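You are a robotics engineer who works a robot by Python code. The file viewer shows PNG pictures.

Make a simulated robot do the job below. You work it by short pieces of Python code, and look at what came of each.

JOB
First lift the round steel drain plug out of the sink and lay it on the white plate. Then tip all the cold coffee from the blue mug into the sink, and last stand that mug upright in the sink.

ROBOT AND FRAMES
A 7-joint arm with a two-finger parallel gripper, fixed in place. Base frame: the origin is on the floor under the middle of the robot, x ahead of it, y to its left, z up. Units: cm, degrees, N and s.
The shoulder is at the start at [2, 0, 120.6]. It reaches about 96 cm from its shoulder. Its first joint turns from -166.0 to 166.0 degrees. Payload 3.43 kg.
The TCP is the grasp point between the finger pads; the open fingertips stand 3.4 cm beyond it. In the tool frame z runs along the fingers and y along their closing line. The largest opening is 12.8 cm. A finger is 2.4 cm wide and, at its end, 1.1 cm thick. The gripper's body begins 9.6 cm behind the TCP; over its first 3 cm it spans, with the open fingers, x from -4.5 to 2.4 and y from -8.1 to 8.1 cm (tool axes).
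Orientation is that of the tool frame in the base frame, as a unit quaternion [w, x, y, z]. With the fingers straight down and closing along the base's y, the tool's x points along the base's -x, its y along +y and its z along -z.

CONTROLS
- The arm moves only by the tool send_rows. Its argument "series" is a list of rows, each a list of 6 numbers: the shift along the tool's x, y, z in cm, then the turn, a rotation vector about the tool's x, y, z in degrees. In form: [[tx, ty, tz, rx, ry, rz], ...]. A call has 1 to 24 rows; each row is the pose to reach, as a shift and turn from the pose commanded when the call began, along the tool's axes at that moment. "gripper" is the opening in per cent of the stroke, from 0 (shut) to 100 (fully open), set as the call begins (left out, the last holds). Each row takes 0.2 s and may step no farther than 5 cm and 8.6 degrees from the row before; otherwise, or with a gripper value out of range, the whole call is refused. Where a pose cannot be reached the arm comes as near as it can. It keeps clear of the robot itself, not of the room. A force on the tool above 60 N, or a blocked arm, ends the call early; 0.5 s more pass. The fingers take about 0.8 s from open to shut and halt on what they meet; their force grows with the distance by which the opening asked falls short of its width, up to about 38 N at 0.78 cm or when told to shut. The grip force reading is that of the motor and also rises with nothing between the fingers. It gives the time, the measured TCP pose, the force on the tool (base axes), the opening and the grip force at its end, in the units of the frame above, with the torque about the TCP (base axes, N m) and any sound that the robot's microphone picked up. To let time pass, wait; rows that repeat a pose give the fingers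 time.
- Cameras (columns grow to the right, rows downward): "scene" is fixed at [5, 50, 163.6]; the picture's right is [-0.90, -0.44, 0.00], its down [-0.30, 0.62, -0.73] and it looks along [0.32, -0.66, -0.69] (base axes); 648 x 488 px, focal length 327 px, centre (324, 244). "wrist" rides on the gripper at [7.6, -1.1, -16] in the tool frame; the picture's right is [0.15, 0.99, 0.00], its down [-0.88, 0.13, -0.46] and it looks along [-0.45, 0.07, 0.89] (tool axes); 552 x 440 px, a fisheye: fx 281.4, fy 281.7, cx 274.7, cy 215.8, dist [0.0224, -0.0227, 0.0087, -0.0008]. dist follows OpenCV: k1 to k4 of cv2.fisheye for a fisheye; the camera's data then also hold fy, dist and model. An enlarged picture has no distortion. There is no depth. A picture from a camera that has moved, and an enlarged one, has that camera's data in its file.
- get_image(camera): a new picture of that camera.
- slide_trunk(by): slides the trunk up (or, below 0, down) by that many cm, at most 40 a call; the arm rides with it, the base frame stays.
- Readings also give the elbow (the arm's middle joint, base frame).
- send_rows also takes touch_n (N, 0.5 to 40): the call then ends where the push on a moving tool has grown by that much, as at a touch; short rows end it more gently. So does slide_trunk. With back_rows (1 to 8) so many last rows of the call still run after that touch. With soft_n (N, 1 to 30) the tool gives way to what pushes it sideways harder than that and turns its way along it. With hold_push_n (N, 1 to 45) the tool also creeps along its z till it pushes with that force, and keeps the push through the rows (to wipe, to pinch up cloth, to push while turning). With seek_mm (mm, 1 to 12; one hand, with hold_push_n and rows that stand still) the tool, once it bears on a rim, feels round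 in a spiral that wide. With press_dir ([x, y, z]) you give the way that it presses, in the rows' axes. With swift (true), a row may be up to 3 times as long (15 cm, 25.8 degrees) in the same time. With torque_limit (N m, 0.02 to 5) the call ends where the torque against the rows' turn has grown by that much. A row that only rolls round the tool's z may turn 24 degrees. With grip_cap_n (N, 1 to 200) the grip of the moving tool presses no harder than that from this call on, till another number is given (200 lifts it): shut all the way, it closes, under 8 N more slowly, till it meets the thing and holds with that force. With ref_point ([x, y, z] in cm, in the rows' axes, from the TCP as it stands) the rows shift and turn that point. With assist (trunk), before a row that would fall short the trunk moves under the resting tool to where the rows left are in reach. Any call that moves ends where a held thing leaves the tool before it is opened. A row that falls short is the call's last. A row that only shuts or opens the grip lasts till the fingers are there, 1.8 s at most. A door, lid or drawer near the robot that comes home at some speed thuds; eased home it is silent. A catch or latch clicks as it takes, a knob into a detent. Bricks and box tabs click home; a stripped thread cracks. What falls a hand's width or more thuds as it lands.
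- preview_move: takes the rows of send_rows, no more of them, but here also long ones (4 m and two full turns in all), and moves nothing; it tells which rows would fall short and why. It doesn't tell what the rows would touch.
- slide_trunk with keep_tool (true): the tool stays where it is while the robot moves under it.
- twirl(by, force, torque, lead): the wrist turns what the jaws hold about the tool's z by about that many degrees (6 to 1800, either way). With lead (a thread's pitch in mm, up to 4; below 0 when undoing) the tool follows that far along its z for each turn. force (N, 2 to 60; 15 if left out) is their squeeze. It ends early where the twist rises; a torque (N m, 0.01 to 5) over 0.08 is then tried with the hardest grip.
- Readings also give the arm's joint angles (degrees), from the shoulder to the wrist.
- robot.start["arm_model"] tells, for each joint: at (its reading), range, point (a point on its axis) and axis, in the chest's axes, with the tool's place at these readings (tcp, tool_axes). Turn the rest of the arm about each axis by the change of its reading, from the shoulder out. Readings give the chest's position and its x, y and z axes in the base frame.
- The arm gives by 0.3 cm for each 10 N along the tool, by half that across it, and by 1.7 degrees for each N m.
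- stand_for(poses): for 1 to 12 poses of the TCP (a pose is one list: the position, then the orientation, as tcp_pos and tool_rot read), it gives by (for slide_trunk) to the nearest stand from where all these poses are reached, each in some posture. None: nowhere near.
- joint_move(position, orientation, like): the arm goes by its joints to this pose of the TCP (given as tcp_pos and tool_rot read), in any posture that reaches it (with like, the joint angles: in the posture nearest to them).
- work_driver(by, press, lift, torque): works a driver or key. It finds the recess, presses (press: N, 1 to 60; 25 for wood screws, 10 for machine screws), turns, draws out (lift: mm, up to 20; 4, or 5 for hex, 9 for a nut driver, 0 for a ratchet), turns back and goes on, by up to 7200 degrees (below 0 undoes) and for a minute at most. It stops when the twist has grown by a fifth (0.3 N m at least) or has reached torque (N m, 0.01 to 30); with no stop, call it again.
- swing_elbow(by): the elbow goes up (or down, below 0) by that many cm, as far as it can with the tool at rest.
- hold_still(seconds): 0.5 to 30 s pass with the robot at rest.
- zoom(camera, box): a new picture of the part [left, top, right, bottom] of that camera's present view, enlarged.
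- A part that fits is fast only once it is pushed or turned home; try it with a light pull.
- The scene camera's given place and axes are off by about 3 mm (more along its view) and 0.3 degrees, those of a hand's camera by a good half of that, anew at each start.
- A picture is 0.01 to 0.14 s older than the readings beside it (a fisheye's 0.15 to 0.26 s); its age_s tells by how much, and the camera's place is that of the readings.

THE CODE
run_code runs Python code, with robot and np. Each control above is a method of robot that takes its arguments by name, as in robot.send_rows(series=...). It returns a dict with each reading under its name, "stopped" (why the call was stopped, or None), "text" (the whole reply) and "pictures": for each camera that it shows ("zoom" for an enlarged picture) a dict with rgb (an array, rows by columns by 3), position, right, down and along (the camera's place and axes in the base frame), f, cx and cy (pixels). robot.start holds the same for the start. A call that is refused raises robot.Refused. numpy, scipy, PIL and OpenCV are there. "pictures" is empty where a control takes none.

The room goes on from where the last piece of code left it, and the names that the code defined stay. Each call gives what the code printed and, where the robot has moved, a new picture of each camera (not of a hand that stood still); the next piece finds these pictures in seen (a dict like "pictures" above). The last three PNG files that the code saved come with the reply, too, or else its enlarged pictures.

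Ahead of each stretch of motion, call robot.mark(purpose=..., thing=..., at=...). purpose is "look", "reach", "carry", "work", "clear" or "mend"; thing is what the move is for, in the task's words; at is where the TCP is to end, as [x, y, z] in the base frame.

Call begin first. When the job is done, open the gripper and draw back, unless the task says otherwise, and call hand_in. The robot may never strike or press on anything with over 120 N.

Request:
begin()

```text
The code runs in /workdir/runs/start0.
time_s: 0.0
tcp_pos: [42.1, -26.89, 119.31]
tool_rot: [0.0, 0.0, 1.0, 0.0]
contact_force: [0.1, -0.9, -0.7]
wrist_torque: [-0.01, -0.01, 0.03]
width: 12.8
finger_force: 0.1
joint angles: [36.9, 17.9, 3.9, 93.7, -1.3, 68.5, -32.7]
elbow: [14.0, -8.6, 153.79]
trunk travel left (down, up): [-27.0, 5.4]
chest position: [-0.02, -0.06, 120.66]
chest axes: [[1.0, 0.0, 0.0], [0.0, 1.0, 0.0], [0.0, 0.0, 1.0]]
at 0 s; pictures: scene, wrist
```

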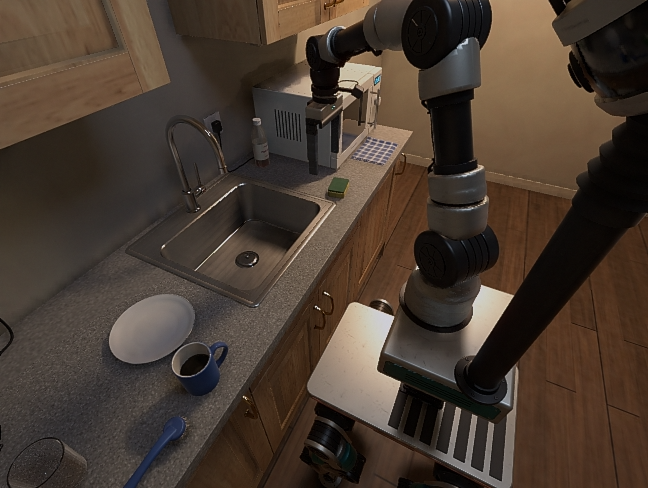

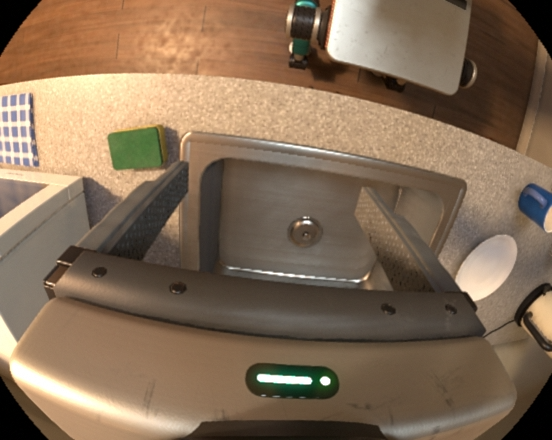

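```python
import pprint
s=robot.start
for k,v in s.items():
    if k!='pictures': print(k, v)
for c,p in s['pictures'].items():
    print(c,{k:v for k,v in p.items() if k!='rgb'})
z1=robot.zoom(camera='scene',box=[207,229,287,289])
z2=robot.zoom(camera='scene',box=[150,325,250,400])
z3=robot.zoom(camera='wrist',box=[265,200,345,264])
for z in (z1,z2,z3):
    print({k:(v if k!='rgb' else v.shape) for k,v in z['pictures']['zoom'].items()})
```

```text
stopped None
text time_s: 0.0
tcp_pos: [42.1, -26.89, 119.31]
tool_rot: [0.0, 0.0, 1.0, 0.0]
contact_force: [0.1, -0.9, -0.7]
wrist_torque: [-0.01, -0.01, 0.03]
width: 12.8
finger_force: 0.1
joint angles: [36.9, 17.9, 3.9, 93.7, -1.3, 68.5, -32.7]
elbow: [14.0, -8.6, 153.79]
trunk travel left (down, up): [-27.0, 5.4]
chest position: [-0.02, -0.06, 120.66]
chest axes: [[1.0, 0.0, 0.0], [0.0, 1.0, 0.0], [0.0, 0.0, 1.0]]
time_s 0.0
tcp_pos [42.1, -26.89, 119.31]
tool_rot [0.0, 0.0, 1.0, 0.0]
contact_force [0.1, -0.9, -0.7]
wrist_torque [-0.01, -0.01, 0.03]
width 12.8
finger_force 0.1
joint angles [36.9, 17.9, 3.9, 93.7, -1.3, 68.5, -32.7]
elbow [14.0, -8.6, 153.79]
trunk travel left (down, up) [-27.0, 5.4]
chest position [-0.02, -0.06, 120.66]
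chest axes [[1.0, 0.0, 0.0], [0.0, 1.0, 0.0], [0.0, 0.0, 1.0]]
arm_model {'at': [36.91, 17.88, 3.93, 93.69, -1.3, 68.48, -32.7], 'range': [[-164.0, 164.0], [-84.0, 118.0], [-147.0, 147.0], [2.0, 147.0], [-164.0, 164.0], [-115.0, 115.0], [-172.0, 172.0]], 'point': [[2.0, 0.0, -15.0], [2.0, 0.0, 0.0], [4.65, -1.99, 10.28], [13.72, -8.49, 33.16], [23.55, -14.9, 32.4], [42.19, -26.87, 23.67], [42.19, -26.87, 16.67]], 'axis': [[0.0, 0.0, -1.0], [0.6006, 0.7996, 0.0], [0.2455, -0.1844, 0.9517], [0.5471, 0.8368, 0.021], [0.7828, -0.5025, -0.3669], [0.5402, 0.8415, 0.0], [0.0, 0.0, -1.0]], 'slides': [False, False, False, False, False, False, False], 'tcp': [42.19, -26.87, -1.43], 'tool_axes': [[-1.0, 0.0, 0.0], [0.0, 1.0, 0.0], [0.0, 0.0, -1.0]]}
scene {'position': array([  5. ,  50. , 163.6]), 'right': array([-0.9003, -0.4353,  0.    ]), 'down': array([-0.2984,  0.6172, -0.728 ]), 'along': array([ 0.3169, -0.6555, -0.6855]), 'f': 326.8, 'cx': 324.0, 'cy': 244.0, 'age_s': 0.073}
wrist {'position': array([ 34.61, -28.03, 135.2 ]), 'right': array([-1.463e-01,  9.892e-01, -6.000e-04]), 'down': array([0.8801, 0.1304, 0.4563]), 'along': array([ 0.4515,  0.0662, -0.8898]), 'f': 281.4, 'cx': 274.7, 'cy': 215.8, 'fy': 281.7, 'dist': array([ 0.0224, -0.0227,  0.0087, -0.0008]), 'model': 'fisheye', 'age_s': 0.201}
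{'position': array([  5. ,  50. , 163.6]), 'right': array([-0.9003, -0.4353,  0.    ]), 'down': array([-0.2984,  0.6172, -0.728 ]), 'along': array([ 0.3169, -0.6555, -0.6855]), 'f': 2647.4, 'cx': 947.7, 'cy': 122.5, 'age_s': 0.073, 'rgb': (488, 648, 3)}
{'position': array([  5. ,  50. , 163.6]), 'right': array([-0.9003, -0.4353,  0.    ]), 'down': array([-0.2984,  0.6172, -0.728 ]), 'along': array([ 0.3169, -0.6555, -0.6855]), 'f': 2117.9, 'cx': 1127.5, 'cy': -523.9, 'age_s': 0.073, 'rgb': (488, 648, 3)}
{'position': array([ 34.61, -28.03, 135.2 ]), 'right': array([-1.463e-01,  9.892e-01, -6.000e-04]), 'down': array([0.8801, 0.1304, 0.4563]), 'along': array([ 0.4515,  0.0662, -0.8898]), 'f': 1891.1, 'cx': 65.7, 'cy': 163.6, 'age_s': 0.201, 'rgb': (552, 552, 3)}
at 0 s; pictures: 002_zoom.png, 003_zoom.png, 004_zoom.png
```

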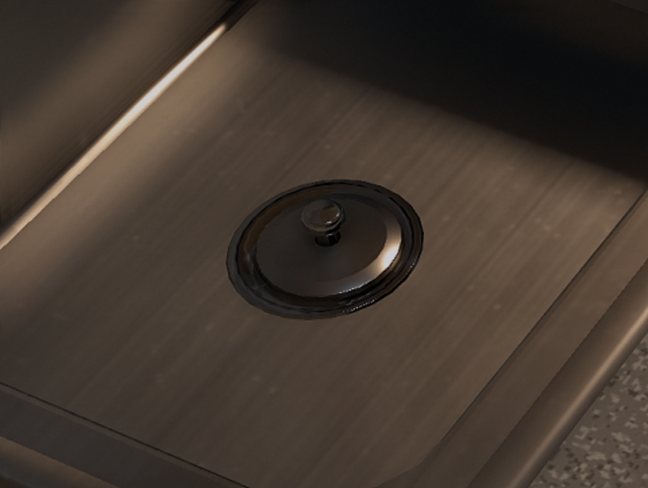

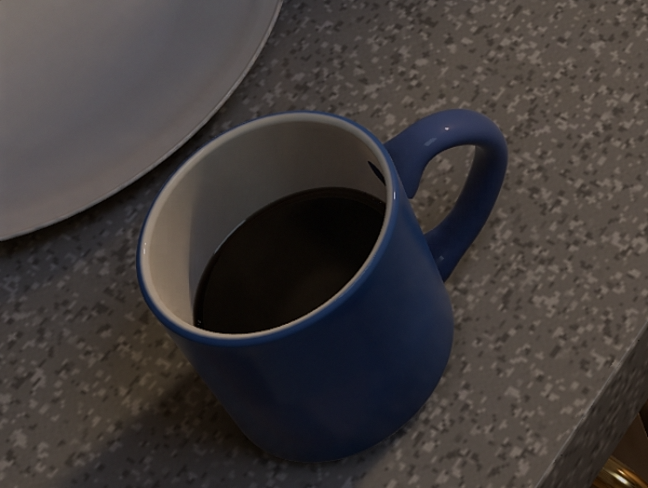

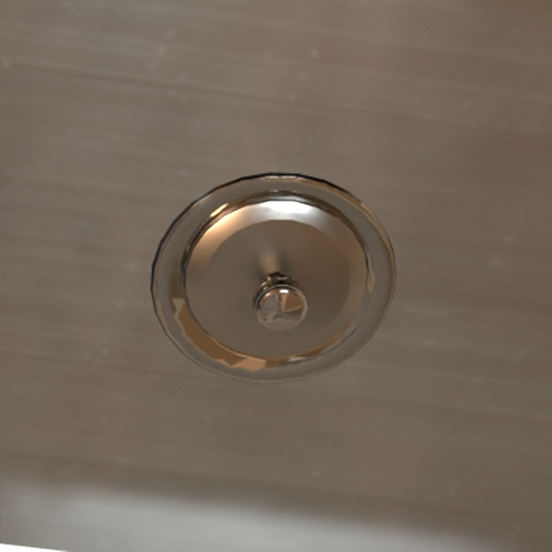

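```python
import cv2
from PIL import Image
from scipy.spatial.transform import Rotation as Rot, Slerp
np.set_printoptions(precision=2,suppress=True)
def ray(p,u,v):
    if p.get('model')=='fisheye':
        K=np.array([[p['f'],0,p['cx']],[0,p['fy'],p['cy']],[0,0,1]])
        xy=cv2.fisheye.undistortPoints(np.array([[[u,v]]],float),K,np.array(p['dist'],float))[0,0]
    else: xy=np.array([(u-p['cx'])/p['f'],(v-p['cy'])/p['f']])
    d=xy[0]*np.array(p['right'])+xy[1]*np.array(p['down'])+np.array(p['along'])
    return np.array(p['position'],float),d/np.linalg.norm(d)
def proj(p,X):
    X=np.atleast_2d(np.array(X,float))-p['position']
    c=np.stack([X@p['right'],X@p['down'],X@p['along']],1)
    if p.get('model')=='fisheye':
        r=np.hypot(c[:,0],c[:,1]); th=np.arctan2(r,c[:,2]); k=p['dist']
        td=th*(1+k[0]*th**2+k[1]*th**4+k[2]*th**6+k[3]*th**8)
        return np.stack([p['cx']+p['f']*td*c[:,0]/r,p['cy']+p['fy']*td*c[:,1]/r],1)
    return np.stack([p['cx']+p['f']*c[:,0]/c[:,2],p['cy']+p['f']*c[:,1]/c[:,2]],1)
def tri(*rs):
    A=np.zeros((3,3));b=np.zeros(3)
    for o,d in rs:
        M=np.eye(3)-np.outer(d,d);A+=M;b+=M@o
    X=np.linalg.solve(A,b)
    return X,[float(np.linalg.norm(np.cross(X-o,d))) for o,d in rs]
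def onz(p,u,v,z):
    o,d=ray(p,u,v);return o+d*(z-o[2])/d[2]
S=s['pictures']['scene'];W=s['pictures']['wrist']
Z1,Z2,Z3=[z['pictures']['zoom'] for z in (z1,z2,z3)]
print('knob top',tri(ray(Z1,322,212),ray(Z3,281,308)))
print('ring',tri(ray(Z1,325,249),ray(Z3,274,277)))
def Zm(cam,box,name=None,gain=1.0):
    p=robot.zoom(camera=cam,box=box)['pictures']['zoom']
    if name:
        im=(255*(p['rgb']/255.)**(1/gain)).astype(np.uint8)
        Image.fromarray(im).save(name)
    return p
A=Zm('scene',[110,160,350,340],'a.png',1.5)
B=Zm('wrist',[160,90,480,345],'b.png',1.0)
C=Zm('wrist',[430,160,552,310],'c.png',1.0)
for p in (B,C):print({k:(v if k!='rgb' else v.shape) for k,v in p.items()})
```

```text
knob top (array([ 68.8 , -15.14,  76.66]), [0.15516117617274933, 0.15516117617275282])
ring (array([ 69.06, -15.09,  74.09]), [0.11598398657354947, 0.11598398657353844])
{'position': array([ 34.61, -28.03, 135.2 ]), 'right': array([-0.15,  0.99, -0.  ]), 'down': array([0.88, 0.13, 0.46]), 'along': array([ 0.45,  0.07, -0.89]), 'f': 383.7, 'cx': 178.0, 'cy': 272.1, 'age_s': 0.201, 'rgb': (552, 552, 3)}
{'position': array([ 34.61, -28.03, 135.2 ]), 'right': array([-0.15,  0.99, -0.  ]), 'down': array([0.88, 0.13, 0.46]), 'along': array([ 0.45,  0.07, -0.89]), 'f': 566.9, 'cx': -347.7, 'cy': 209.7, 'age_s': 0.201, 'rgb': (552, 552, 3)}
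at 0 s; pictures: a.png, b.png, c.png
```

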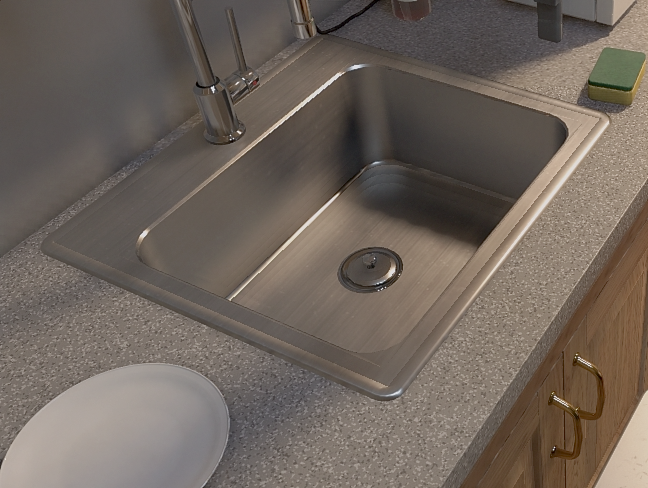

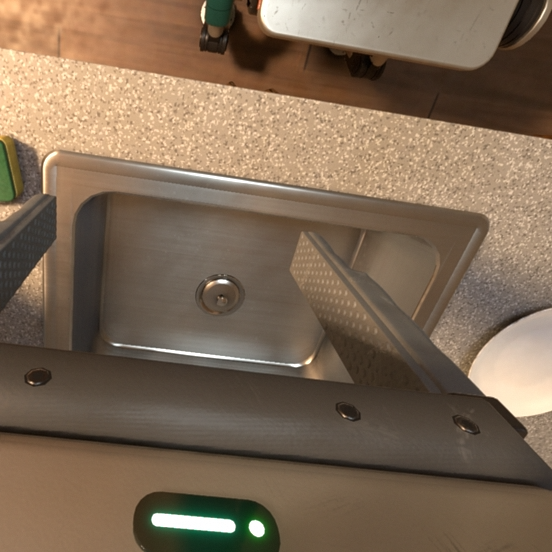

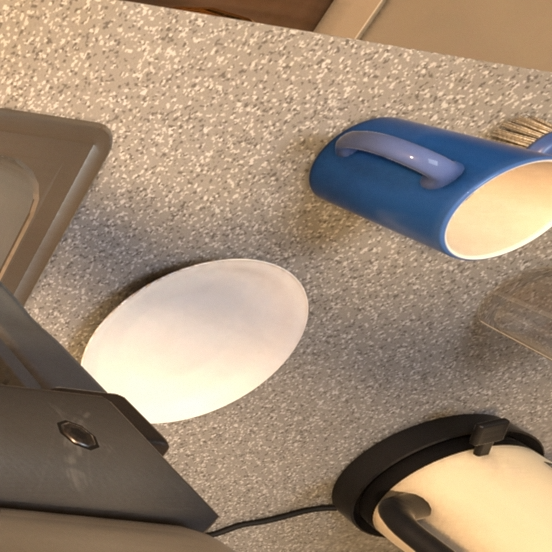

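```python
print('front left',tri(ray(A,395,397),ray(B,486,216)))
print('front right',tri(ray(A,609,119),ray(B,48,154)))
for z in (90.5,):
  for n,(u,v) in dict(backleft=(42,248),backright=(325,34),in_bl=(138,250),in_br=(356,65),in_fr=(568,128),in_fl=(375,352),inback=(240,158),inleft=(260,313),inright=(470,91),infront=(480,244),tap=(224,135),cfront1=(450,470),cfront2=(640,195)).items():
    print(n,onz(A,u,v,z))
D=Zm('scene',[140,95,270,230],'d.png',1.5)
E=Zm('scene',[90,275,250,405],'e.png',1.5)
F=Zm('scene',[0,0,648,488],'f.png',1.6)
```

```text
front left (array([44.13, 10.74, 91.13]), [0.05809911737696798, 0.05809911737697719])
front right (array([ 44.48, -41.41,  90.69]), [0.08334364777804801, 0.08334364777805597])
backleft [94.19 10.74 90.5 ]
backright [ 94.05 -42.67  90.5 ]
in_bl [83.73  6.06 90.5 ]
in_br [ 84.34 -37.52  90.5 ]
in_fr [ 48.71 -37.31  90.5 ]
in_fl [49.7   6.53 90.5 ]
inback [ 84.76 -12.6   90.5 ]
inleft [64.22  7.52 90.5 ]
inright [ 65.4 -39.1  90.5]
infront [ 48.01 -12.33  90.5 ]
tap [ 90.14 -15.53  90.5 ]
cfront1 [35.17 15.07 90.5 ]
cfront2 [ 34.37 -28.73  90.5 ]
at 0 s; pictures: d.png, e.png, f.png
```

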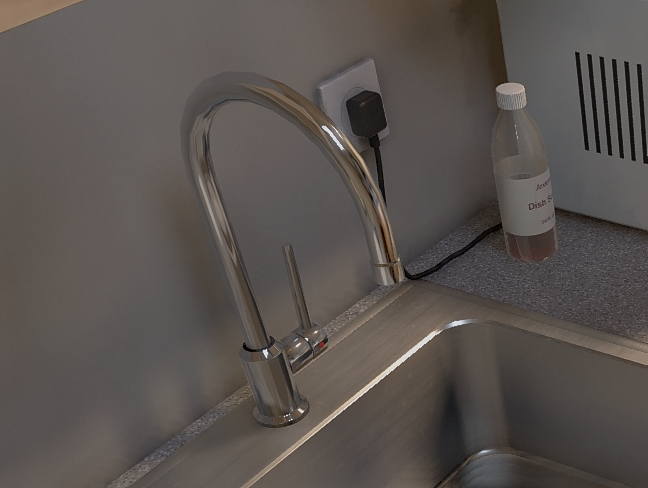

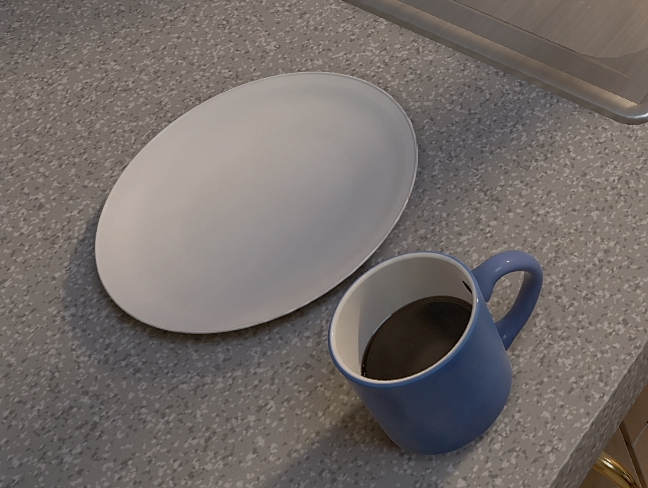

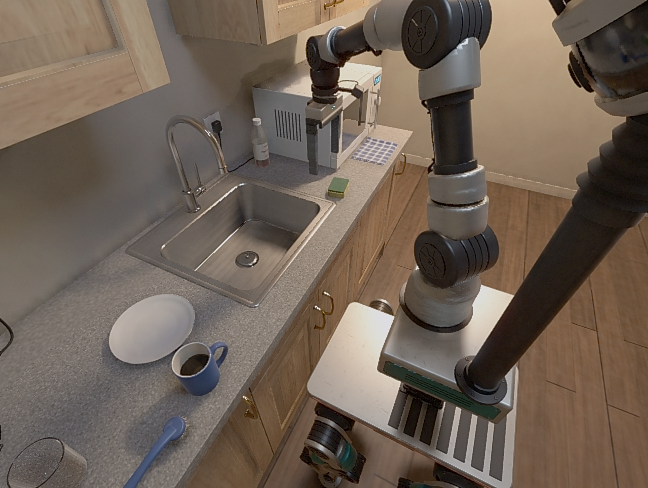

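```python
def onplane(p,u,v,P0,n):
    o,d=ray(p,u,v);n=np.array(n,float);return o+d*((np.array(P0)-o)@n)/(d@n)
base=onz(D,281,412,91);print('tap base',base)
pts=[(258,345),(225,245),(198,160),(197,120),(215,93),(245,86),(285,100),(325,132),(360,180),(380,230),(389,278)]
for ang in (-40,-30,-20,-10,0,10,20,30):
    a=np.radians(ang);n=[np.sin(a),np.cos(a),0]
    P=np.array([onplane(D,u,v,base,n) for u,v in pts])
    h=np.hypot(*(P[:,:2]-base[:2]).T)
    # circle fit to the arc
    Q=np.stack([h,P[:,2]],1)[2:-1]
    M=np.c_[2*Q,np.ones(len(Q))];sol=np.linalg.lstsq(M,(Q**2).sum(1),rcond=None)[0];r=np.sqrt(sol[2]+sol[0]**2+sol[1]**2)
    print(ang,'tip',P[-1],'top',P[:,2].max().round(1),'circle',sol[:2],r.round(2),'res',np.std(np.hypot(*(Q-sol[:2]).T)).round(3))
def fitc(P):
    Q=np.array(P)[:,:2];M=np.c_[2*Q,np.ones(len(Q))];sol=np.linalg.lstsq(M,(Q**2).sum(1),rcond=None)[0];r=np.sqrt(sol[2]+sol[0]**2+sol[1]**2)
    return sol[:2],round(r,2),round(np.std(np.hypot(*(Q-sol[:2]).T)),3)
plE=[(96,245),(110,190),(160,130),(230,88),(305,71),(380,88),(417,150),(400,220),(345,282),(260,322),(190,333),(120,305)]
plC=[(82,360),(110,312),(160,276),(235,259),(290,272),(308,310),(285,362),(230,402),(170,422)]
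for z in (91,92,92.5,93,94):
    print('plate',z,fitc([onz(E,u,v,z) for u,v in plE]),fitc([onz(C,u,v,z) for u,v in plC]))
mZ=[(136,262),(150,205),(195,152),(250,121),(300,112),(355,124),(392,160),(399,200),(383,255),(340,305),(285,335),(230,347),(175,333),(145,300)]
mC=[(443,235),(452,208),(480,180),(520,162),(548,158),(470,260),(510,252),(545,228)]
for z in (98,99,100,101,102):
    print('mug',z,fitc([onz(Z2,u,v,z) for u,v in mZ]),fitc([onz(C,u,v,z) for u,v in mC]))
```

```text
tap base [ 89.79 -15.41  91.  ]
-40 tip [ 79.49 -24.05 104.45] top 123.7 circle [  6.2  114.96] 7.88 res 1.04
-30 tip [ 77.78 -22.34 105.81] top 124.1 circle [  6.62 115.63] 7.73 res 0.872
-20 tip [ 75.89 -20.47 107.31] top 124.6 circle [  7.23 116.16] 7.84 res 0.65
-10 tip [ 73.66 -18.25 109.08] top 125.1 circle [  8.18 116.48] 8.32 res 0.368
0 tip [ 70.8  -15.41 111.35] top 125.8 circle [  9.75 116.39] 9.48 res 0.035
10 tip [ 66.7  -11.33 114.6 ] top 127.1 circle [ 12.71 115.2 ] 12.21 res 0.356
20 tip [ 59.83  -4.5  120.06] top 129.9 circle [ 19.53 110.09] 19.91 res 0.678
30 tip [ 44.48  10.75 132.25] top 137.9 circle [44.22 80.18] 56.79 res 0.726
plate 91 (array([64.62, 27.05]), np.float64(10.27), np.float64(0.093)) (array([64.49, 30.72]), np.float64(10.53), np.float64(0.11))
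plate 92 (array([63.79, 27.37]), np.float64(10.13), np.float64(0.092)) (array([63.82, 29.39]), np.float64(10.29), np.float64(0.108))
plate 92.5 (array([63.38, 27.53]), np.float64(10.06), np.float64(0.092)) (array([63.48, 28.73]), np.float64(10.17), np.float64(0.107))
plate 93 (array([62.97, 27.69]), np.float64(9.98), np.float64(0.091)) (array([63.14, 28.06]), np.float64(10.06), np.float64(0.105))
plate 94 (array([62.15, 28.  ]), np.float64(9.84), np.float64(0.09)) (array([62.47, 26.74]), np.float64(9.82), np.float64(0.103))
mug 98 (array([45.13, 31.83]), np.float64(4.12), np.float64(0.036)) (array([44.32, 37.12]), np.float64(4.24), np.float64(0.14))
mug 99 (array([44.52, 32.1 ]), np.float64(4.06), np.float64(0.036)) (array([44.06, 35.37]), np.float64(4.12), np.float64(0.136))
mug 100 (array([43.91, 32.38]), np.float64(4.0), np.float64(0.035)) (array([43.8 , 33.62]), np.float64(4.01), np.float64(0.133))
mug 101 (array([43.29, 32.66]), np.float64(3.93), np.float64(0.035)) (array([43.54, 31.87]), np.float64(3.9), np.float64(0.129))
mug 102 (array([42.68, 32.94]), np.float64(3.87), np.float64(0.034)) (array([43.27, 30.12]), np.float64(3.78), np.float64(0.125))
at 0 s; pictures: none, as the robot has not moved
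```

```python
G=Zm('scene',[270,20,410,185],'g.png',1.7)
H=Zm('scene',[227,244,267,274],'h.png',1.8)
I=Zm('wrist',[283,210,329,254],'i.png',1.2)
for x in (60,63,66): print('cab corner',onplane(S,170,83,[x,0,0],[1,0,0]),onplane(S,267,44,[x,0,0],[1,0,0]))
print('handle top attach',tri(ray(Z2,398,160),ray(C,447,172)))
print('handle outer',tri(ray(Z2,490,140),ray(C,425,160)))
for z in (98.5,99,99.5): print(z,onz(Z2,400,160,z),onz(Z2,450,126,z),onz(Z2,475,127,z))
# mug base
for z in (90,90.5,91): print('base',z,fitc([onz(Z2,u,v,z) for u,v in [(453,320),(447,365),(425,402),(390,435),(350,456),(310,462),(270,455),(243,437)]]))
```

```text
cab corner [ 60.     3.28 143.36] [ 60.   -30.19 143.5 ]
cab corner [ 63.     0.73 142.26] [ 63.   -34.57 142.4 ]
cab corner [ 66.    -1.82 141.15] [ 66.   -38.94 141.3 ]
handle top attach (array([42.05, 28.56, 99.16]), [0.0866687224548331, 0.08666872245481617])
handle outer (array([40.84, 26.5 , 98.69]), [0.6477503730180042, 0.6477503730179937])
98.5 [42.47 28.31 98.5 ] [41.77 26.59 98.5 ] [40.98 26.25 98.5 ]
99 [42.18 28.48 99.  ] [41.49 26.77 99.  ] [40.71 26.43 99.  ]
99.5 [41.89 28.65 99.5 ] [41.2  26.95 99.5 ] [40.43 26.62 99.5 ]
base 90 (array([44.49, 32.13]), np.float64(3.92), np.float64(0.021))
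base 90.5 (array([44.22, 32.26]), np.float64(3.89), np.float64(0.02))
base 91 (array([43.95, 32.38]), np.float64(3.86), np.float64(0.02))
at 0 s; pictures: g.png, h.png, i.png
```

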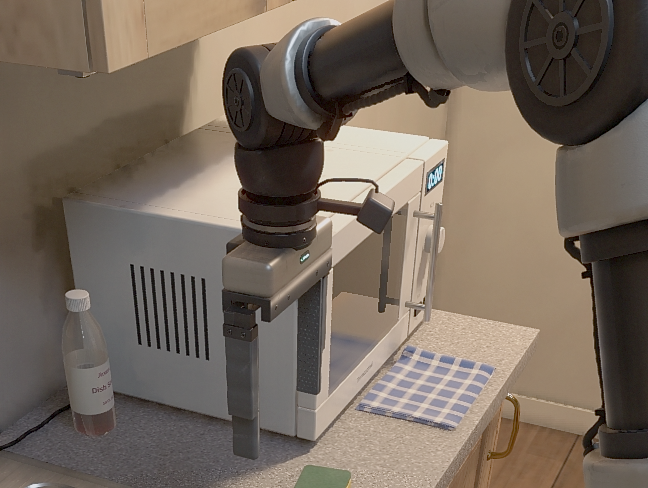

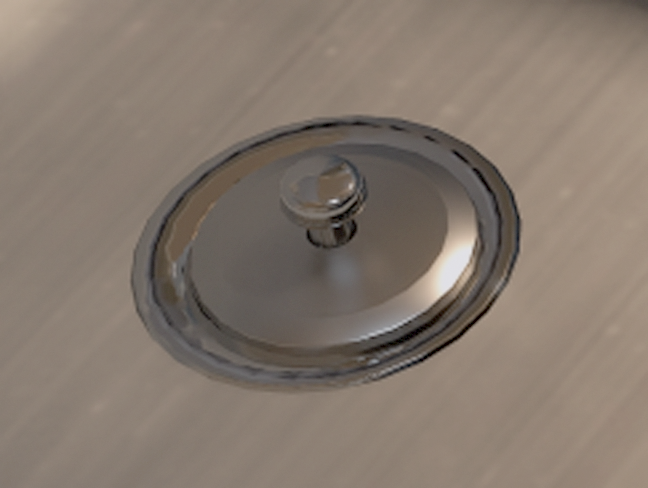

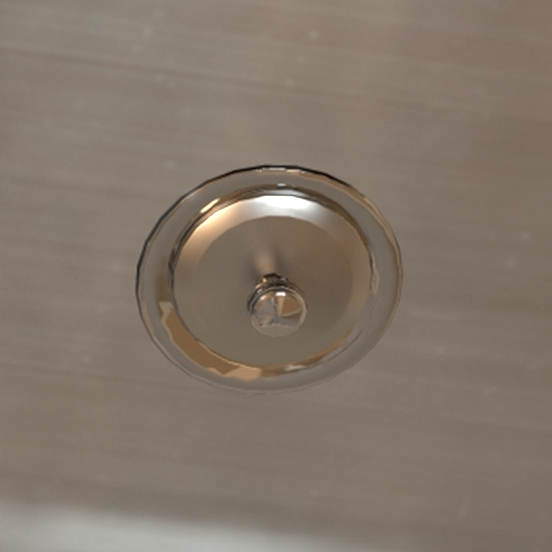

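```python
from scipy.interpolate import BSpline
from scipy.optimize import least_squares
AM=s['arm_model']
def q2R(q): return Rot.from_quat([q[1],q[2],q[3],q[0]])
def R2q(R): x,y,z,w=R.as_quat();return [float(w),float(x),float(y),float(z)]
def ori(az,tilt,roll=0):
    a,t=np.radians([az,tilt]);z=np.array([np.sin(t)*np.cos(a),np.sin(t)*np.sin(a),-np.cos(t)]);y=np.array([-np.sin(a),np.cos(a),0])
    return Rot.from_matrix(np.stack([np.cross(y,z),y,z],1))*Rot.from_rotvec([0,0,np.radians(roll)])
def fk(q,chest):
    R=np.eye(3);t=np.zeros(3);P=[]
    for i in range(7):
        p=np.array(AM['point'][i]);a=np.array(AM['axis'][i]);a=a/np.linalg.norm(a)
        P.append(R@p+t+chest)
        Ri=Rot.from_rotvec(a*np.radians(q[i]-AM['at'][i])).as_matrix()
        t=t+R@(p-Ri@p);R=R@Ri
    return R@np.array(AM['tcp'])+t+chest,Rot.from_matrix(R@np.array(AM['tool_axes']).T),np.array(P)
RG=np.array(AM['range'])
def ik(p,R,q0,chest):
    q0=np.array(q0,float)
    def f(q):
        pp,RR,_=fk(q,chest);return np.r_[pp-p,(RR*R.inv()).as_rotvec()*40,(q-q0)*0.01]
    r=least_squares(f,np.clip(q0,RG[:,0]+.01,RG[:,1]-.01),bounds=(RG[:,0],RG[:,1]))
    return r.x,np.linalg.norm(r.fun[:6])
cur=dict(p=np.array(s['tcp_pos']),R=q2R(s['tool_rot']));last=s
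def rows_of(poses):
    return [[*map(float,cur['R'].inv().apply(p-cur['p'])),*map(float,np.degrees((cur['R'].inv()*R).as_rotvec()))] for p,R in poses]
def steps(poses):
    pp=[(cur['p'],cur['R'])]+list(poses)
    return round(max(np.linalg.norm(a[0]-b[0]) for a,b in zip(pp,pp[1:])),2),round(max(np.degrees((a[1].inv()*b[1]).magnitude()) for a,b in zip(pp,pp[1:])),2)
def ease(n,a=0.3,b=0.3):
    t=np.linspace(0,1,2001);v=np.ones_like(t)
    if a>0:v*=np.sin(np.clip(t/a,0,1)*np.pi/2)
    if b>0:v*=np.sin(np.clip((1-t)/b,0,1)*np.pi/2)
    c=np.cumsum(v);c=(c-c[0])/(c[-1]-c[0]);return np.interp(np.arange(1,n+1)/n,t,c)
def path(ctrl,R1,n,a=0.3,b=0.3,rspan=(0,1),p0=None,R0=None):
    p0=cur['p'] if p0 is None else p0;R0=cur['R'] if R0 is None else R0
    C=np.array([p0]+[np.array(c,float) for c in ctrl]);k=min(2,len(C)-1)
    kn=np.r_[np.zeros(k),np.linspace(0,1,len(C)-k+1),np.ones(k)]
    X=BSpline(kn,C,k)(np.linspace(0,1,1000));L=np.r_[0,np.cumsum(np.linalg.norm(np.diff(X,axis=0),axis=1))]
    sl=Slerp([0,1],Rot.concatenate([R0,R1]));out=[]
    for u in ease(n,a,b):
        out.append((np.array([np.interp(u*L[-1],L,X[:,i]) for i in range(3)]),sl(float(np.clip((u-rspan[0])/(rspan[1]-rspan[0]),0,1)))))
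    return out
def show(r):
    print({k:r[k] for k in ('stopped','time_s','tcp_pos','tool_rot','contact_force','wrist_torque','width','finger_force','joint angles','elbow','chest position') if k in r}, [l for l in r['text'].split('\n') if 'sound' in l.lower() or 'heard' in l.lower() or 'short' in l.lower() or 'mean' in l.lower()])
def go(poses,**kw):
    global last
    r=robot.send_rows(series=rows_of(poses),**kw);last=r
    pm,Rm=np.array(r['tcp_pos']),q2R(r['tool_rot'])
    if r['stopped'] or np.linalg.norm(pm-poses[-1][0])>0.8: cur.update(p=pm,R=Rm);print('RESYNC',r['text'])
    else: cur.update(p=poses[-1][0],R=poses[-1][1])
    show(r);print('err',pm-poses[-1][0],np.degrees((Rm*poses[-1][1].inv()).as_rotvec()));return r
def sim(poses,q=None,every=3,chest=None):
    q=last['joint angles'] if q is None else q;chest=np.array(last['chest position']) if chest is None else chest
    for i,(p,R) in enumerate(poses):
        q,e=ik(p,R,q,chest)
        if i%every==0 or i==len(poses)-1:
            P=fk(q,chest)[2];print(i,'tcp',p.round(1),'q',q.round(0),'e',round(e,2),'wrist',P[5].round(0),'elb',P[3].round(0),'cam',(p+R.apply([7.6,-1.1,-16])).round(0))
    return q
knob=np.array([68.9,-15.15,76.2])
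Rp=ori(-12.7,15)
pre=knob-Rp.apply([0,0,2.6+5.5])
P1=path([[55,-20,112],pre-Rp.apply([0,0,12]),pre],Rp,16,rspan=(0,0.8))
print(pre,steps(P1));sim(P1)
print(robot.preview_move(series=rows_of(P1))['text'])
```

```text
[ 66.85 -14.69  84.02] (np.float64(3.75), np.float64(1.96))
0 tcp [ 42.6 -26.6 119. ] q [ 36.  18.   4.  94.  -1.  68. -32.] e 0.0 wrist [ 42. -27. 144.] elb [ 14.  -9. 154.] cam [ 35. -28. 135.]
3 tcp [ 48.6 -23.3 115.2] q [ 31.  24.   5.  92.  -1.  61. -23.] e 0.0 wrist [ 47. -23. 140.] elb [ 17.  -9. 152.] cam [ 40. -24. 131.]
6 tcp [ 56.3 -19.  108.3] q [ 23.  33.   5.  89.  -2.  50. -12.] e 0.0 wrist [ 53. -18. 133.] elb [ 23.  -9. 149.] cam [ 47. -19. 123.]
9 tcp [ 61.7 -15.6  99.1] q [17. 44.  3. 87. -2. 36. -3.] e 0.0 wrist [ 56. -15. 124.] elb [ 29.  -8. 144.] cam [ 51. -15. 113.]
12 tcp [ 65.5 -14.6  88.9] q [14. 58.  1. 80. -2. 27.  1.] e 0.0 wrist [ 59. -13. 113.] elb [ 34.  -8. 137.] cam [ 54. -13. 102.]
15 tcp [ 66.9 -14.7  84. ] q [13. 66.  1. 73. -2. 26.  1.] e 0.0 wrist [ 61. -13. 108.] elb [ 35.  -8. 132.] cam [ 55. -13.  98.]
every row is in reach
at 0 s; pictures: scene, wrist
```

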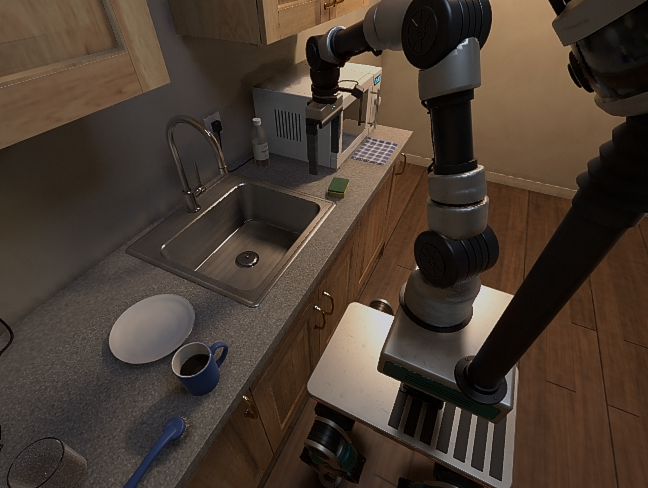

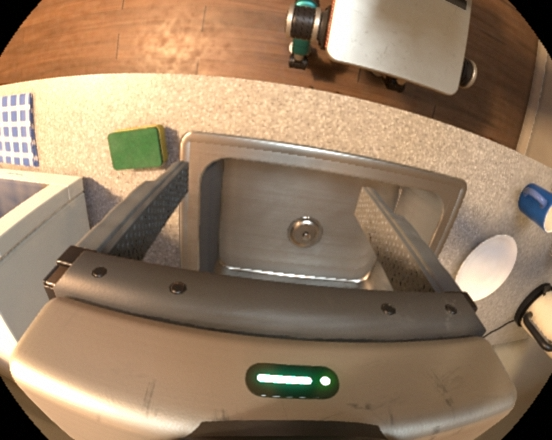

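```python
robot.mark(purpose='reach',thing='round steel drain plug',at=[float(v) for v in pre])
r=go(P1,gripper=36)
W1=robot.get_image(camera='wrist')['pictures']['wrist']
u,v=proj(W1,knob)[0];print(u,v)
K1=Zm('wrist',[int(u-70),int(v-70),int(u+70),int(v+70)],'k1.png',1.0)
K2=Zm('scene',[207,209,307,284],'k2.png',1.7)
```

```text
{'stopped': None, 'time_s': 3.7, 'tcp_pos': [66.93, -14.67, 83.93], 'tool_rot': [0.129, 0.108, 0.986, -0.016], 'contact_force': [-1.4, 0.4, 0.5], 'wrist_torque': [-0.03, 0.01, 0.01], 'width': 4.64, 'finger_force': 0.0, 'joint angles': [13.4, 65.8, 1.1, 72.8, -2.0, 26.5, 1.2], 'elbow': [35.65, -7.84, 132.13], 'chest position': [-0.02, -0.06, 120.66]} []
err [ 0.08  0.02 -0.09] [-0.19  0.11  0.17]
274.72063661844174 169.11154337229237
at 4 s; pictures: scene, wrist, k1.png, k2.png
```

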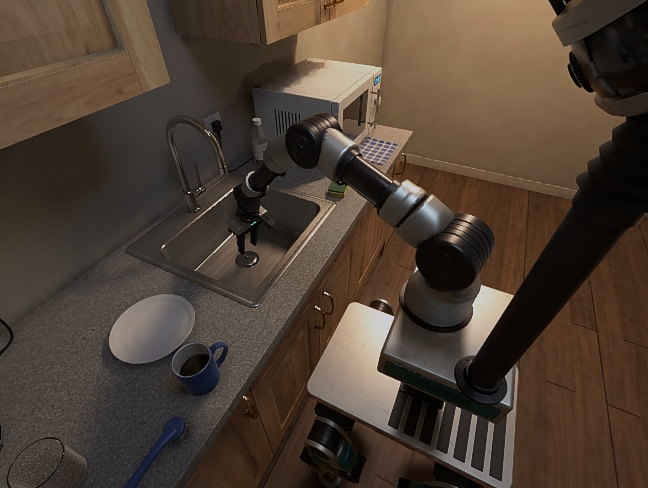

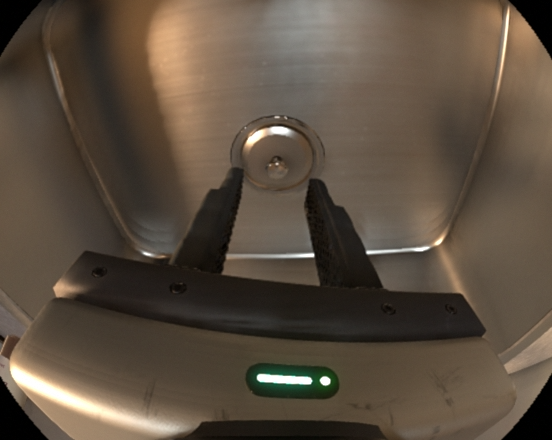

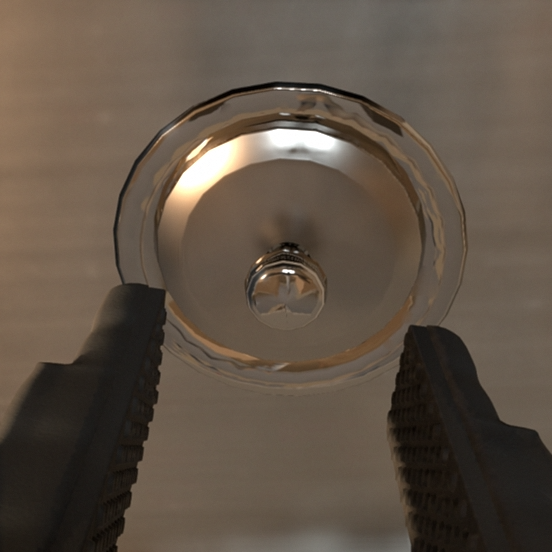

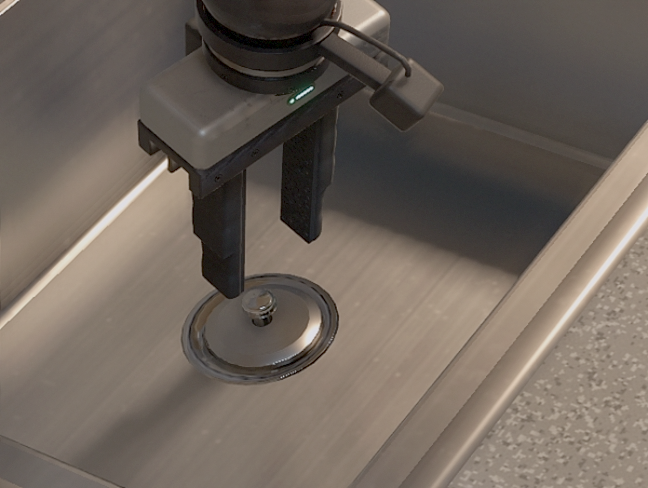

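```python
print('knob top',tri(ray(H,322,180),ray(I,278,312),ray(K1,287,297)))
print('knob top w only',tri(ray(I,278,312),ray(K1,287,297)))
print('stem base',tri(ray(H,331,232),ray(K1,289,259)))
pm,Rm=np.array(r['tcp_pos']),q2R(r['tool_rot'])
for sy in (1,-1):
  for sx in (1,-1):
    X=pm+Rm.apply([1.2*sx,2.32*sy,3.4]);print(sx,sy,X,'K2',proj(K2,X),'K1',proj(K1,X))
ringK=[(114,245),(120,190),(160,127),(225,90),(280,82),(340,88),(410,125),(455,185),(467,245),(450,305),(290,395)]
ringH=[(132,280),(150,215),(215,155),(290,123),(360,115),(440,130),(500,170),(521,225),(500,295),(440,350),(360,384),(280,391),(200,372),(150,330)]
discK=[(156,240),(175,180),(225,140),(290,128),(355,141),(403,183),(421,245),(400,315),(350,352),(290,364),(220,348),(175,305)]
discH=[(187,265),(205,215),(260,168),(360,143),(430,160),(476,225),(455,285),(390,331),(300,350),(225,328)]
for z in (73.5,74,74.5,75):
    print(z,'ring',fitc([onz(K1,*a,z) for a in ringK]),fitc([onz(H,*a,z) for a in ringH]))
    print(z,'disc',fitc([onz(K1,*a,z) for a in discK]),fitc([onz(H,*a,z) for a in discH]))
for a in [(47,35),(75,150),(125,240),(160,257),(280,257),(425,250),(450,220),(490,120),(506,15)]: print(onz(W1,*a,74.4))
```

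```text
knob top (array([ 68.73, -15.06,  76.75]), [0.18348505985128488, 0.18029749835799558, 0.14040251492376593])
knob top w only (array([ 69.28, -14.97,  76.02]), [0.06356952157214249, 0.06356952157215594])
stem base (array([ 68.54, -14.92,  75.2 ]), [0.07646330393764851, 0.07646330393764347])
1 1 [ 67.15 -12.36  80.33] K2 [[239.54 292.41]] K1 [[404.19 321.83]]
-1 1 [ 69.42 -12.86  80.95] K2 [[209.67 266.38]] K1 [[381.17 430.33]]
1 -1 [ 66.15 -16.89  80.34] K2 [[301.58 246.85]] K1 [[170.72 289.07]]
-1 -1 [ 68.41 -17.39  80.96] K2 [[272.04 221.61]] K1 [[159.3  400.86]]
73.5 ring (array([ 69.52, -15.04]), np.float64(4.66), np.float64(0.019)) (array([ 69.4 , -15.63]), np.float64(4.6), np.float64(0.016))
73.5 disc (array([ 69.53, -15.04]), np.float64(3.55), np.float64(0.032)) (array([ 69.39, -15.82]), np.float64(3.42), np.float64(0.023))
74 ring (array([ 69.23, -15.01]), np.float64(4.57), np.float64(0.018)) (array([ 69.05, -15.27]), np.float64(4.57), np.float64(0.016))
74 disc (array([ 69.24, -15.01]), np.float64(3.47), np.float64(0.031)) (array([ 69.03, -15.46]), np.float64(3.4), np.float64(0.023))
74.5 ring (array([ 68.94, -14.97]), np.float64(4.47), np.float64(0.018)) (array([ 68.69, -14.91]), np.float64(4.54), np.float64(0.016))
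74.5 disc (array([ 68.95, -14.97]), np.float64(3.4), np.float64(0.03)) (array([ 68.68, -15.09]), np.float64(3.38), np.float64(0.023))
75 ring (array([ 68.65, -14.93]), np.float64(4.37), np.float64(0.017)) (array([ 68.33, -14.54]), np.float64(4.52), np.float64(0.016))
75 disc (array([ 68.65, -14.93]), np.float64(3.33), np.float64(0.03)) (array([ 68.32, -14.73]), np.float64(3.36), np.float64(0.023))
[ 52.23 -35.6   74.4 ]
[ 65.31 -37.26  74.4 ]
[ 79.6  -36.64  74.4 ]
[ 83.03 -32.36  74.4 ]
[ 83.07 -15.65  74.4 ]
[82.99  3.81 74.4 ]
[77.65  5.73 74.4 ]
[64.27  6.55 74.4 ]
[53.56  6.17 74.4 ]
at 4 s; pictures: none, as the robot has not moved
```

```python
knob=np.array([68.9,-15.02,76.25])
gp=knob-Rp.apply([0,0,2.55])
robot.mark(purpose='reach',thing='round steel drain plug',at=[float(v) for v in gp])
r=go(path([gp],Rp,6),touch_n=8)
if not r['stopped']:
    r=go([(gp,Rp)],gripper=0,grip_cap_n=30)
K3=Zm('wrist',[200,130,350,280],'k1.png',1.2)
K4=Zm('scene',[217,229,277,274],'k2.png',1.7)
```

```text
{'stopped': None, 'time_s': 6.4, 'tcp_pos': [68.3, -14.85, 78.46], 'tool_rot': [0.129, 0.108, 0.986, -0.016], 'contact_force': [-0.4, -0.3, -0.3], 'wrist_torque': [0.01, -0.01, -0.03], 'width': 4.64, 'finger_force': 0.0, 'joint angles': [13.2, 74.6, 1.0, 64.1, -2.0, 26.5, 1.2], 'elbow': [36.62, -8.09, 126.57], 'chest position': [-0.02, -0.06, 120.66]} []
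err [ 0.04  0.02 -0.25] [-0.19  0.11  0.17]
{'stopped': None, 'time_s': 7.7, 'tcp_pos': [68.3, -14.86, 78.44], 'tool_rot': [0.129, 0.108, 0.986, -0.016], 'contact_force': [-0.4, 0.6, 0.3], 'wrist_torque': [-0.06, 0.0, -0.06], 'width': 1.93, 'finger_force': 29.5, 'joint angles': [13.2, 74.6, 1.0, 64.1, -2.0, 26.4, 1.2], 'elbow': [36.62, -8.09, 126.57], 'chest position': [-0.02, -0.06, 120.66]} ['mean force: [0.12, 0.15, 0.15]']
err [ 0.04  0.01 -0.27] [-0.19  0.11  0.17]
at 8 s; pictures: scene, wrist, k1.png, k2.png
```

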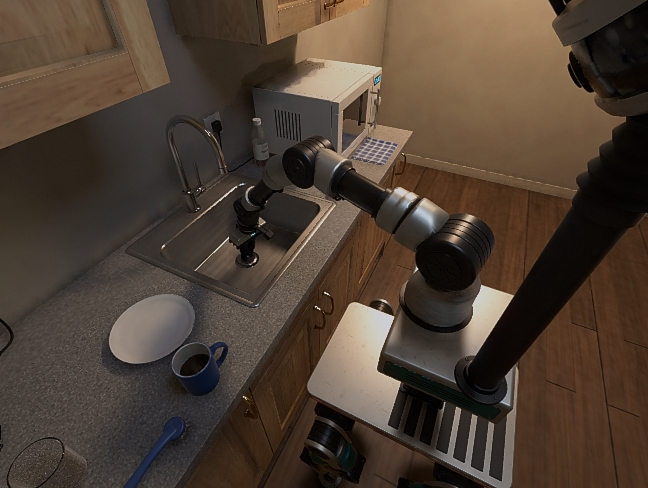

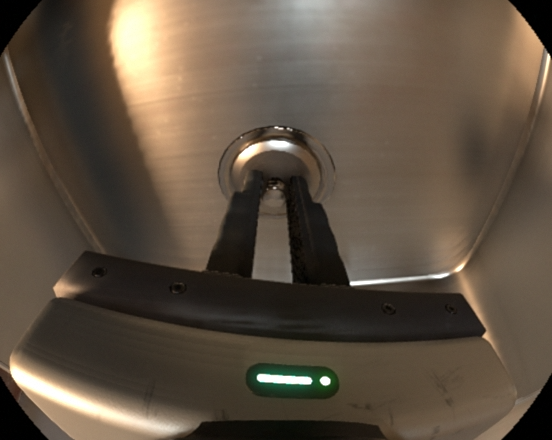

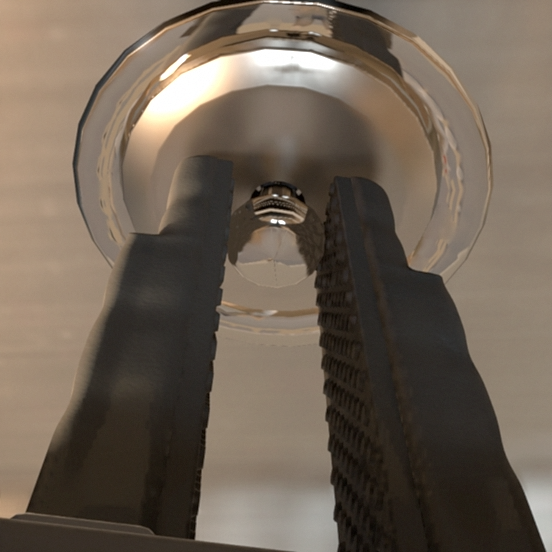

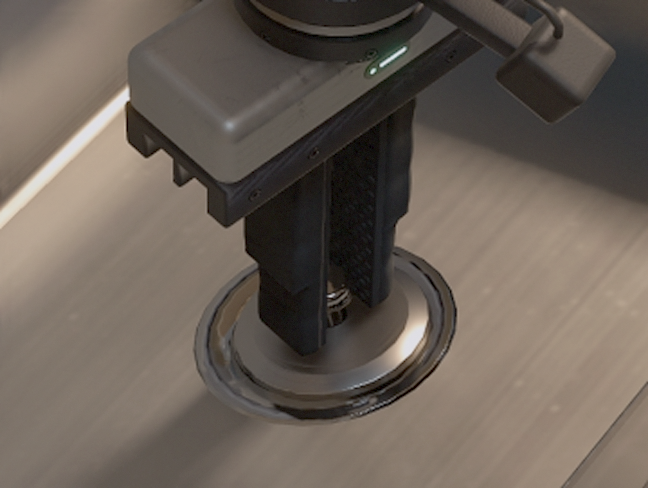

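```python
up=gp+[0,0,4.5]
robot.mark(purpose='carry',thing='round steel drain plug',at=[float(v) for v in up])
r=go(path([up],Rp,5,a=0.6,b=0.1))
K3=Zm('wrist',[200,100,350,250],'k1.png',1.2)
K4=Zm('scene',[217,229,277,274],'k2.png',1.7)
```

```text
{'stopped': None, 'time_s': 9.2, 'tcp_pos': [68.3, -15.01, 82.95], 'tool_rot': [0.129, 0.108, 0.986, -0.016], 'contact_force': [-0.1, -0.7, -0.1], 'wrist_torque': [-0.04, 0.0, -0.02], 'width': 1.93, 'finger_force': 29.6, 'joint angles': [13.2, 68.8, 1.0, 67.9, -1.9, 28.4, 1.2], 'elbow': [35.97, -7.95, 130.28], 'chest position': [-0.02, -0.06, 120.66]} []
err [ 0.04 -0.14 -0.26] [-0.19  0.11  0.17]
at 9 s; pictures: scene, wrist, k1.png, k2.png
```

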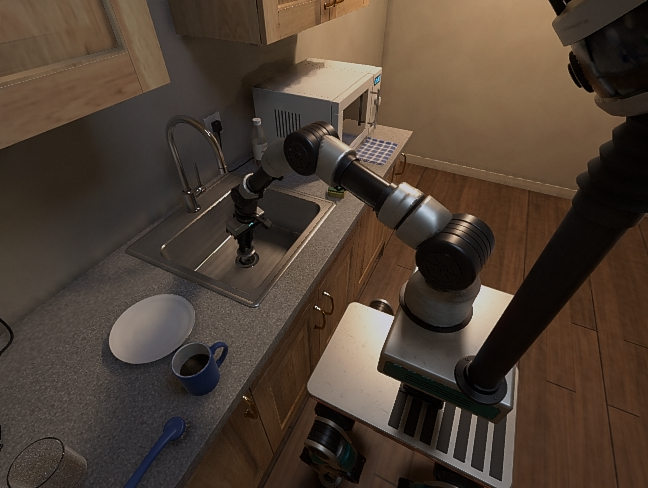

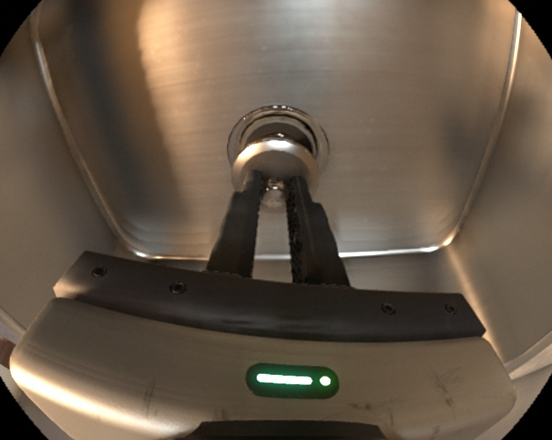

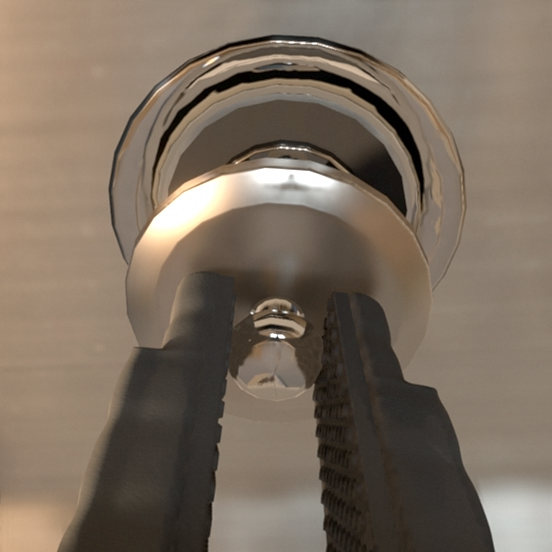

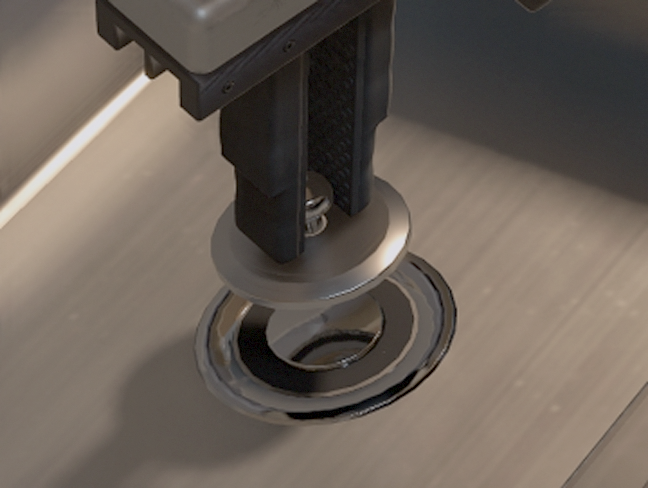

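```python
Rq=ori(24.5,15)
plate=np.array([62.9,27.8])
off=Rq.apply([0,0,2.3])
hov=np.array([plate[0]-off[0],plate[1]-off[1],99.3])
P2=path([[65,-12.5,96],[63.5,3,106],[hov[0],hov[1]-1,106],hov],Rq,18,a=0.25,b=0.3,rspan=(0.1,0.95))
print(steps(P2));sim(P2,every=1)
pv=robot.preview_move(series=rows_of(P2))['text'];print(pv)
if 'every row' in pv and steps(P2)[0]<5:
    robot.mark(purpose='carry',thing='round steel drain plug',at=[float(v) for v in hov])
    r=go(P2)
    K5=Zm('scene',[90,255,250,405],'k2.png',1.6)
    K6=Zm('wrist',[130,20,440,300],'k1.png',1.0)
```

```text
(np.float64(4.01), np.float64(3.04))
0 tcp [ 68.1 -14.7  83.9] q [13. 67.  1. 69. -2. 28.  1.] e 0.0 wrist [ 62. -13. 108.] elb [ 36.  -8. 131.] cam [ 57. -13.  97.]
1 tcp [ 67.6 -14.3  85.8] q [13. 64.  1. 72. -2. 28.  2.] e 0.0 wrist [ 61. -13. 110.] elb [ 35.  -8. 133.] cam [ 56. -13.  99.]
2 tcp [ 66.9 -13.5  88.6] q [12. 60.  1. 76. -2. 29.  2.] e 0.0 wrist [ 61. -12. 113.] elb [ 34.  -7. 136.] cam [ 55. -12. 102.]
3 tcp [ 66.1 -12.2  92.1] q [12. 55.  2. 80. -2. 30.  1.] e 0.0 wrist [ 60. -11. 116.] elb [ 33.  -6. 139.] cam [ 55. -11. 106.]
4 tcp [ 65.3 -10.3  95.5] q [11. 50.  3. 84. -3. 32. -1.] e 0.0 wrist [ 59. -10. 120.] elb [ 31.  -6. 141.] cam [ 54. -10. 109.]
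5 tcp [64.7 -7.8 98.5] q [10. 45.  4. 86. -3. 33. -1.] e 0.0 wrist [ 58.  -7. 123.] elb [ 30.  -5. 143.] cam [ 53.  -8. 112.]
6 tcp [ 64.2  -4.7 101. ] q [ 8. 42.  5. 88. -4. 35. -1.] e 0.0 wrist [ 58.  -5. 125.] elb [ 29.  -3. 145.] cam [ 53.  -6. 115.]
7 tcp [ 63.9  -1.2 102.9] q [ 5. 40.  6. 89. -4. 37. -1.] e 0.0 wrist [ 57.  -1. 127.] elb [ 28.  -2. 146.] cam [ 53.  -3. 116.]
8 tcp [ 63.6   2.6 104.3] q [ 2. 38.  6. 89. -5. 38.  0.] e 0.0 wrist [ 57.   2. 129.] elb [ 27.  -1. 147.] cam [ 52.   0. 118.]
9 tcp [ 63.4   6.5 105.3] q [-1. 38.  7. 88. -6. 39.  2.] e 0.0 wrist [ 57.   6. 130.] elb [ 27.   1. 147.] cam [ 52.   4. 119.]
10 tcp [ 63.2  10.4 105.8] q [-4. 38.  8. 87. -7. 40.  3.] e 0.0 wrist [ 57.   9. 130.] elb [ 27.   2. 147.] cam [ 52.   7. 119.]
11 tcp [ 62.9  14.4 106. ] q [-8. 38.  8. 86. -7. 41.  4.] e 0.0 wrist [ 57.  13. 130.] elb [ 27.   4. 147.] cam [ 52.  11. 119.]
12 tcp [ 62.8  18.4 105.8] q [-11.  40.   9.  83.  -8.  42.   5.] e 0.0 wrist [ 57.  16. 130.] elb [ 27.   5. 146.] cam [ 52.  14. 119.]
13 tcp [ 62.6  22.2 105. ] q [-14.  42.   9.  81.  -9.  43.   6.] e 0.0 wrist [ 56.  20. 129.] elb [ 28.   7. 145.] cam [ 52.  17. 119.]
14 tcp [ 62.4  25.2 103.5] q [-17.  45.  10.  79. -10.  42.   6.] e 0.0 wrist [ 56.  23. 128.] elb [ 29.   8. 144.] cam [ 52.  20. 117.]
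15 tcp [ 62.4  26.9 101.4] q [-18.  47.  10.  78. -11.  41.   6.] e 0.0 wrist [ 56.  24. 126.] elb [ 29.   9. 142.] cam [ 52.  21. 115.]
16 tcp [62.4 27.4 99.9] q [-19.  49.   9.  77. -11.  39.   7.] e 0.0 wrist [ 56.  25. 124.] elb [ 30.  10. 142.] cam [ 52.  22. 113.]
17 tcp [62.4 27.6 99.3] q [-19.  50.   9.  77. -11.  39.   7.] e 0.0 wrist [ 56.  25. 124.] elb [ 30.  10. 141.] cam [ 52.  22. 113.]
every row is in reach
{'stopped': None, 'time_s': 13.2, 'tcp_pos': [62.52, 27.58, 99.26], 'tool_rot': [0.128, -0.21, 0.969, 0.027], 'contact_force': [0.5, -0.5, -0.9], 'wrist_torque': [0.0, 0.0, 0.02], 'width': 1.93, 'finger_force': 29.4, 'joint angles': [-19.5, 49.7, 8.4, 77.0, -10.2, 39.0, 6.8], 'elbow': [29.95, 10.36, 141.09], 'chest position': [-0.02, -0.06, 120.66]} []
err [ 0.16  0.03 -0.04] [-0.06 -0.06 -0.05]
at 13 s; pictures: scene, wrist, k2.png, k1.png
```

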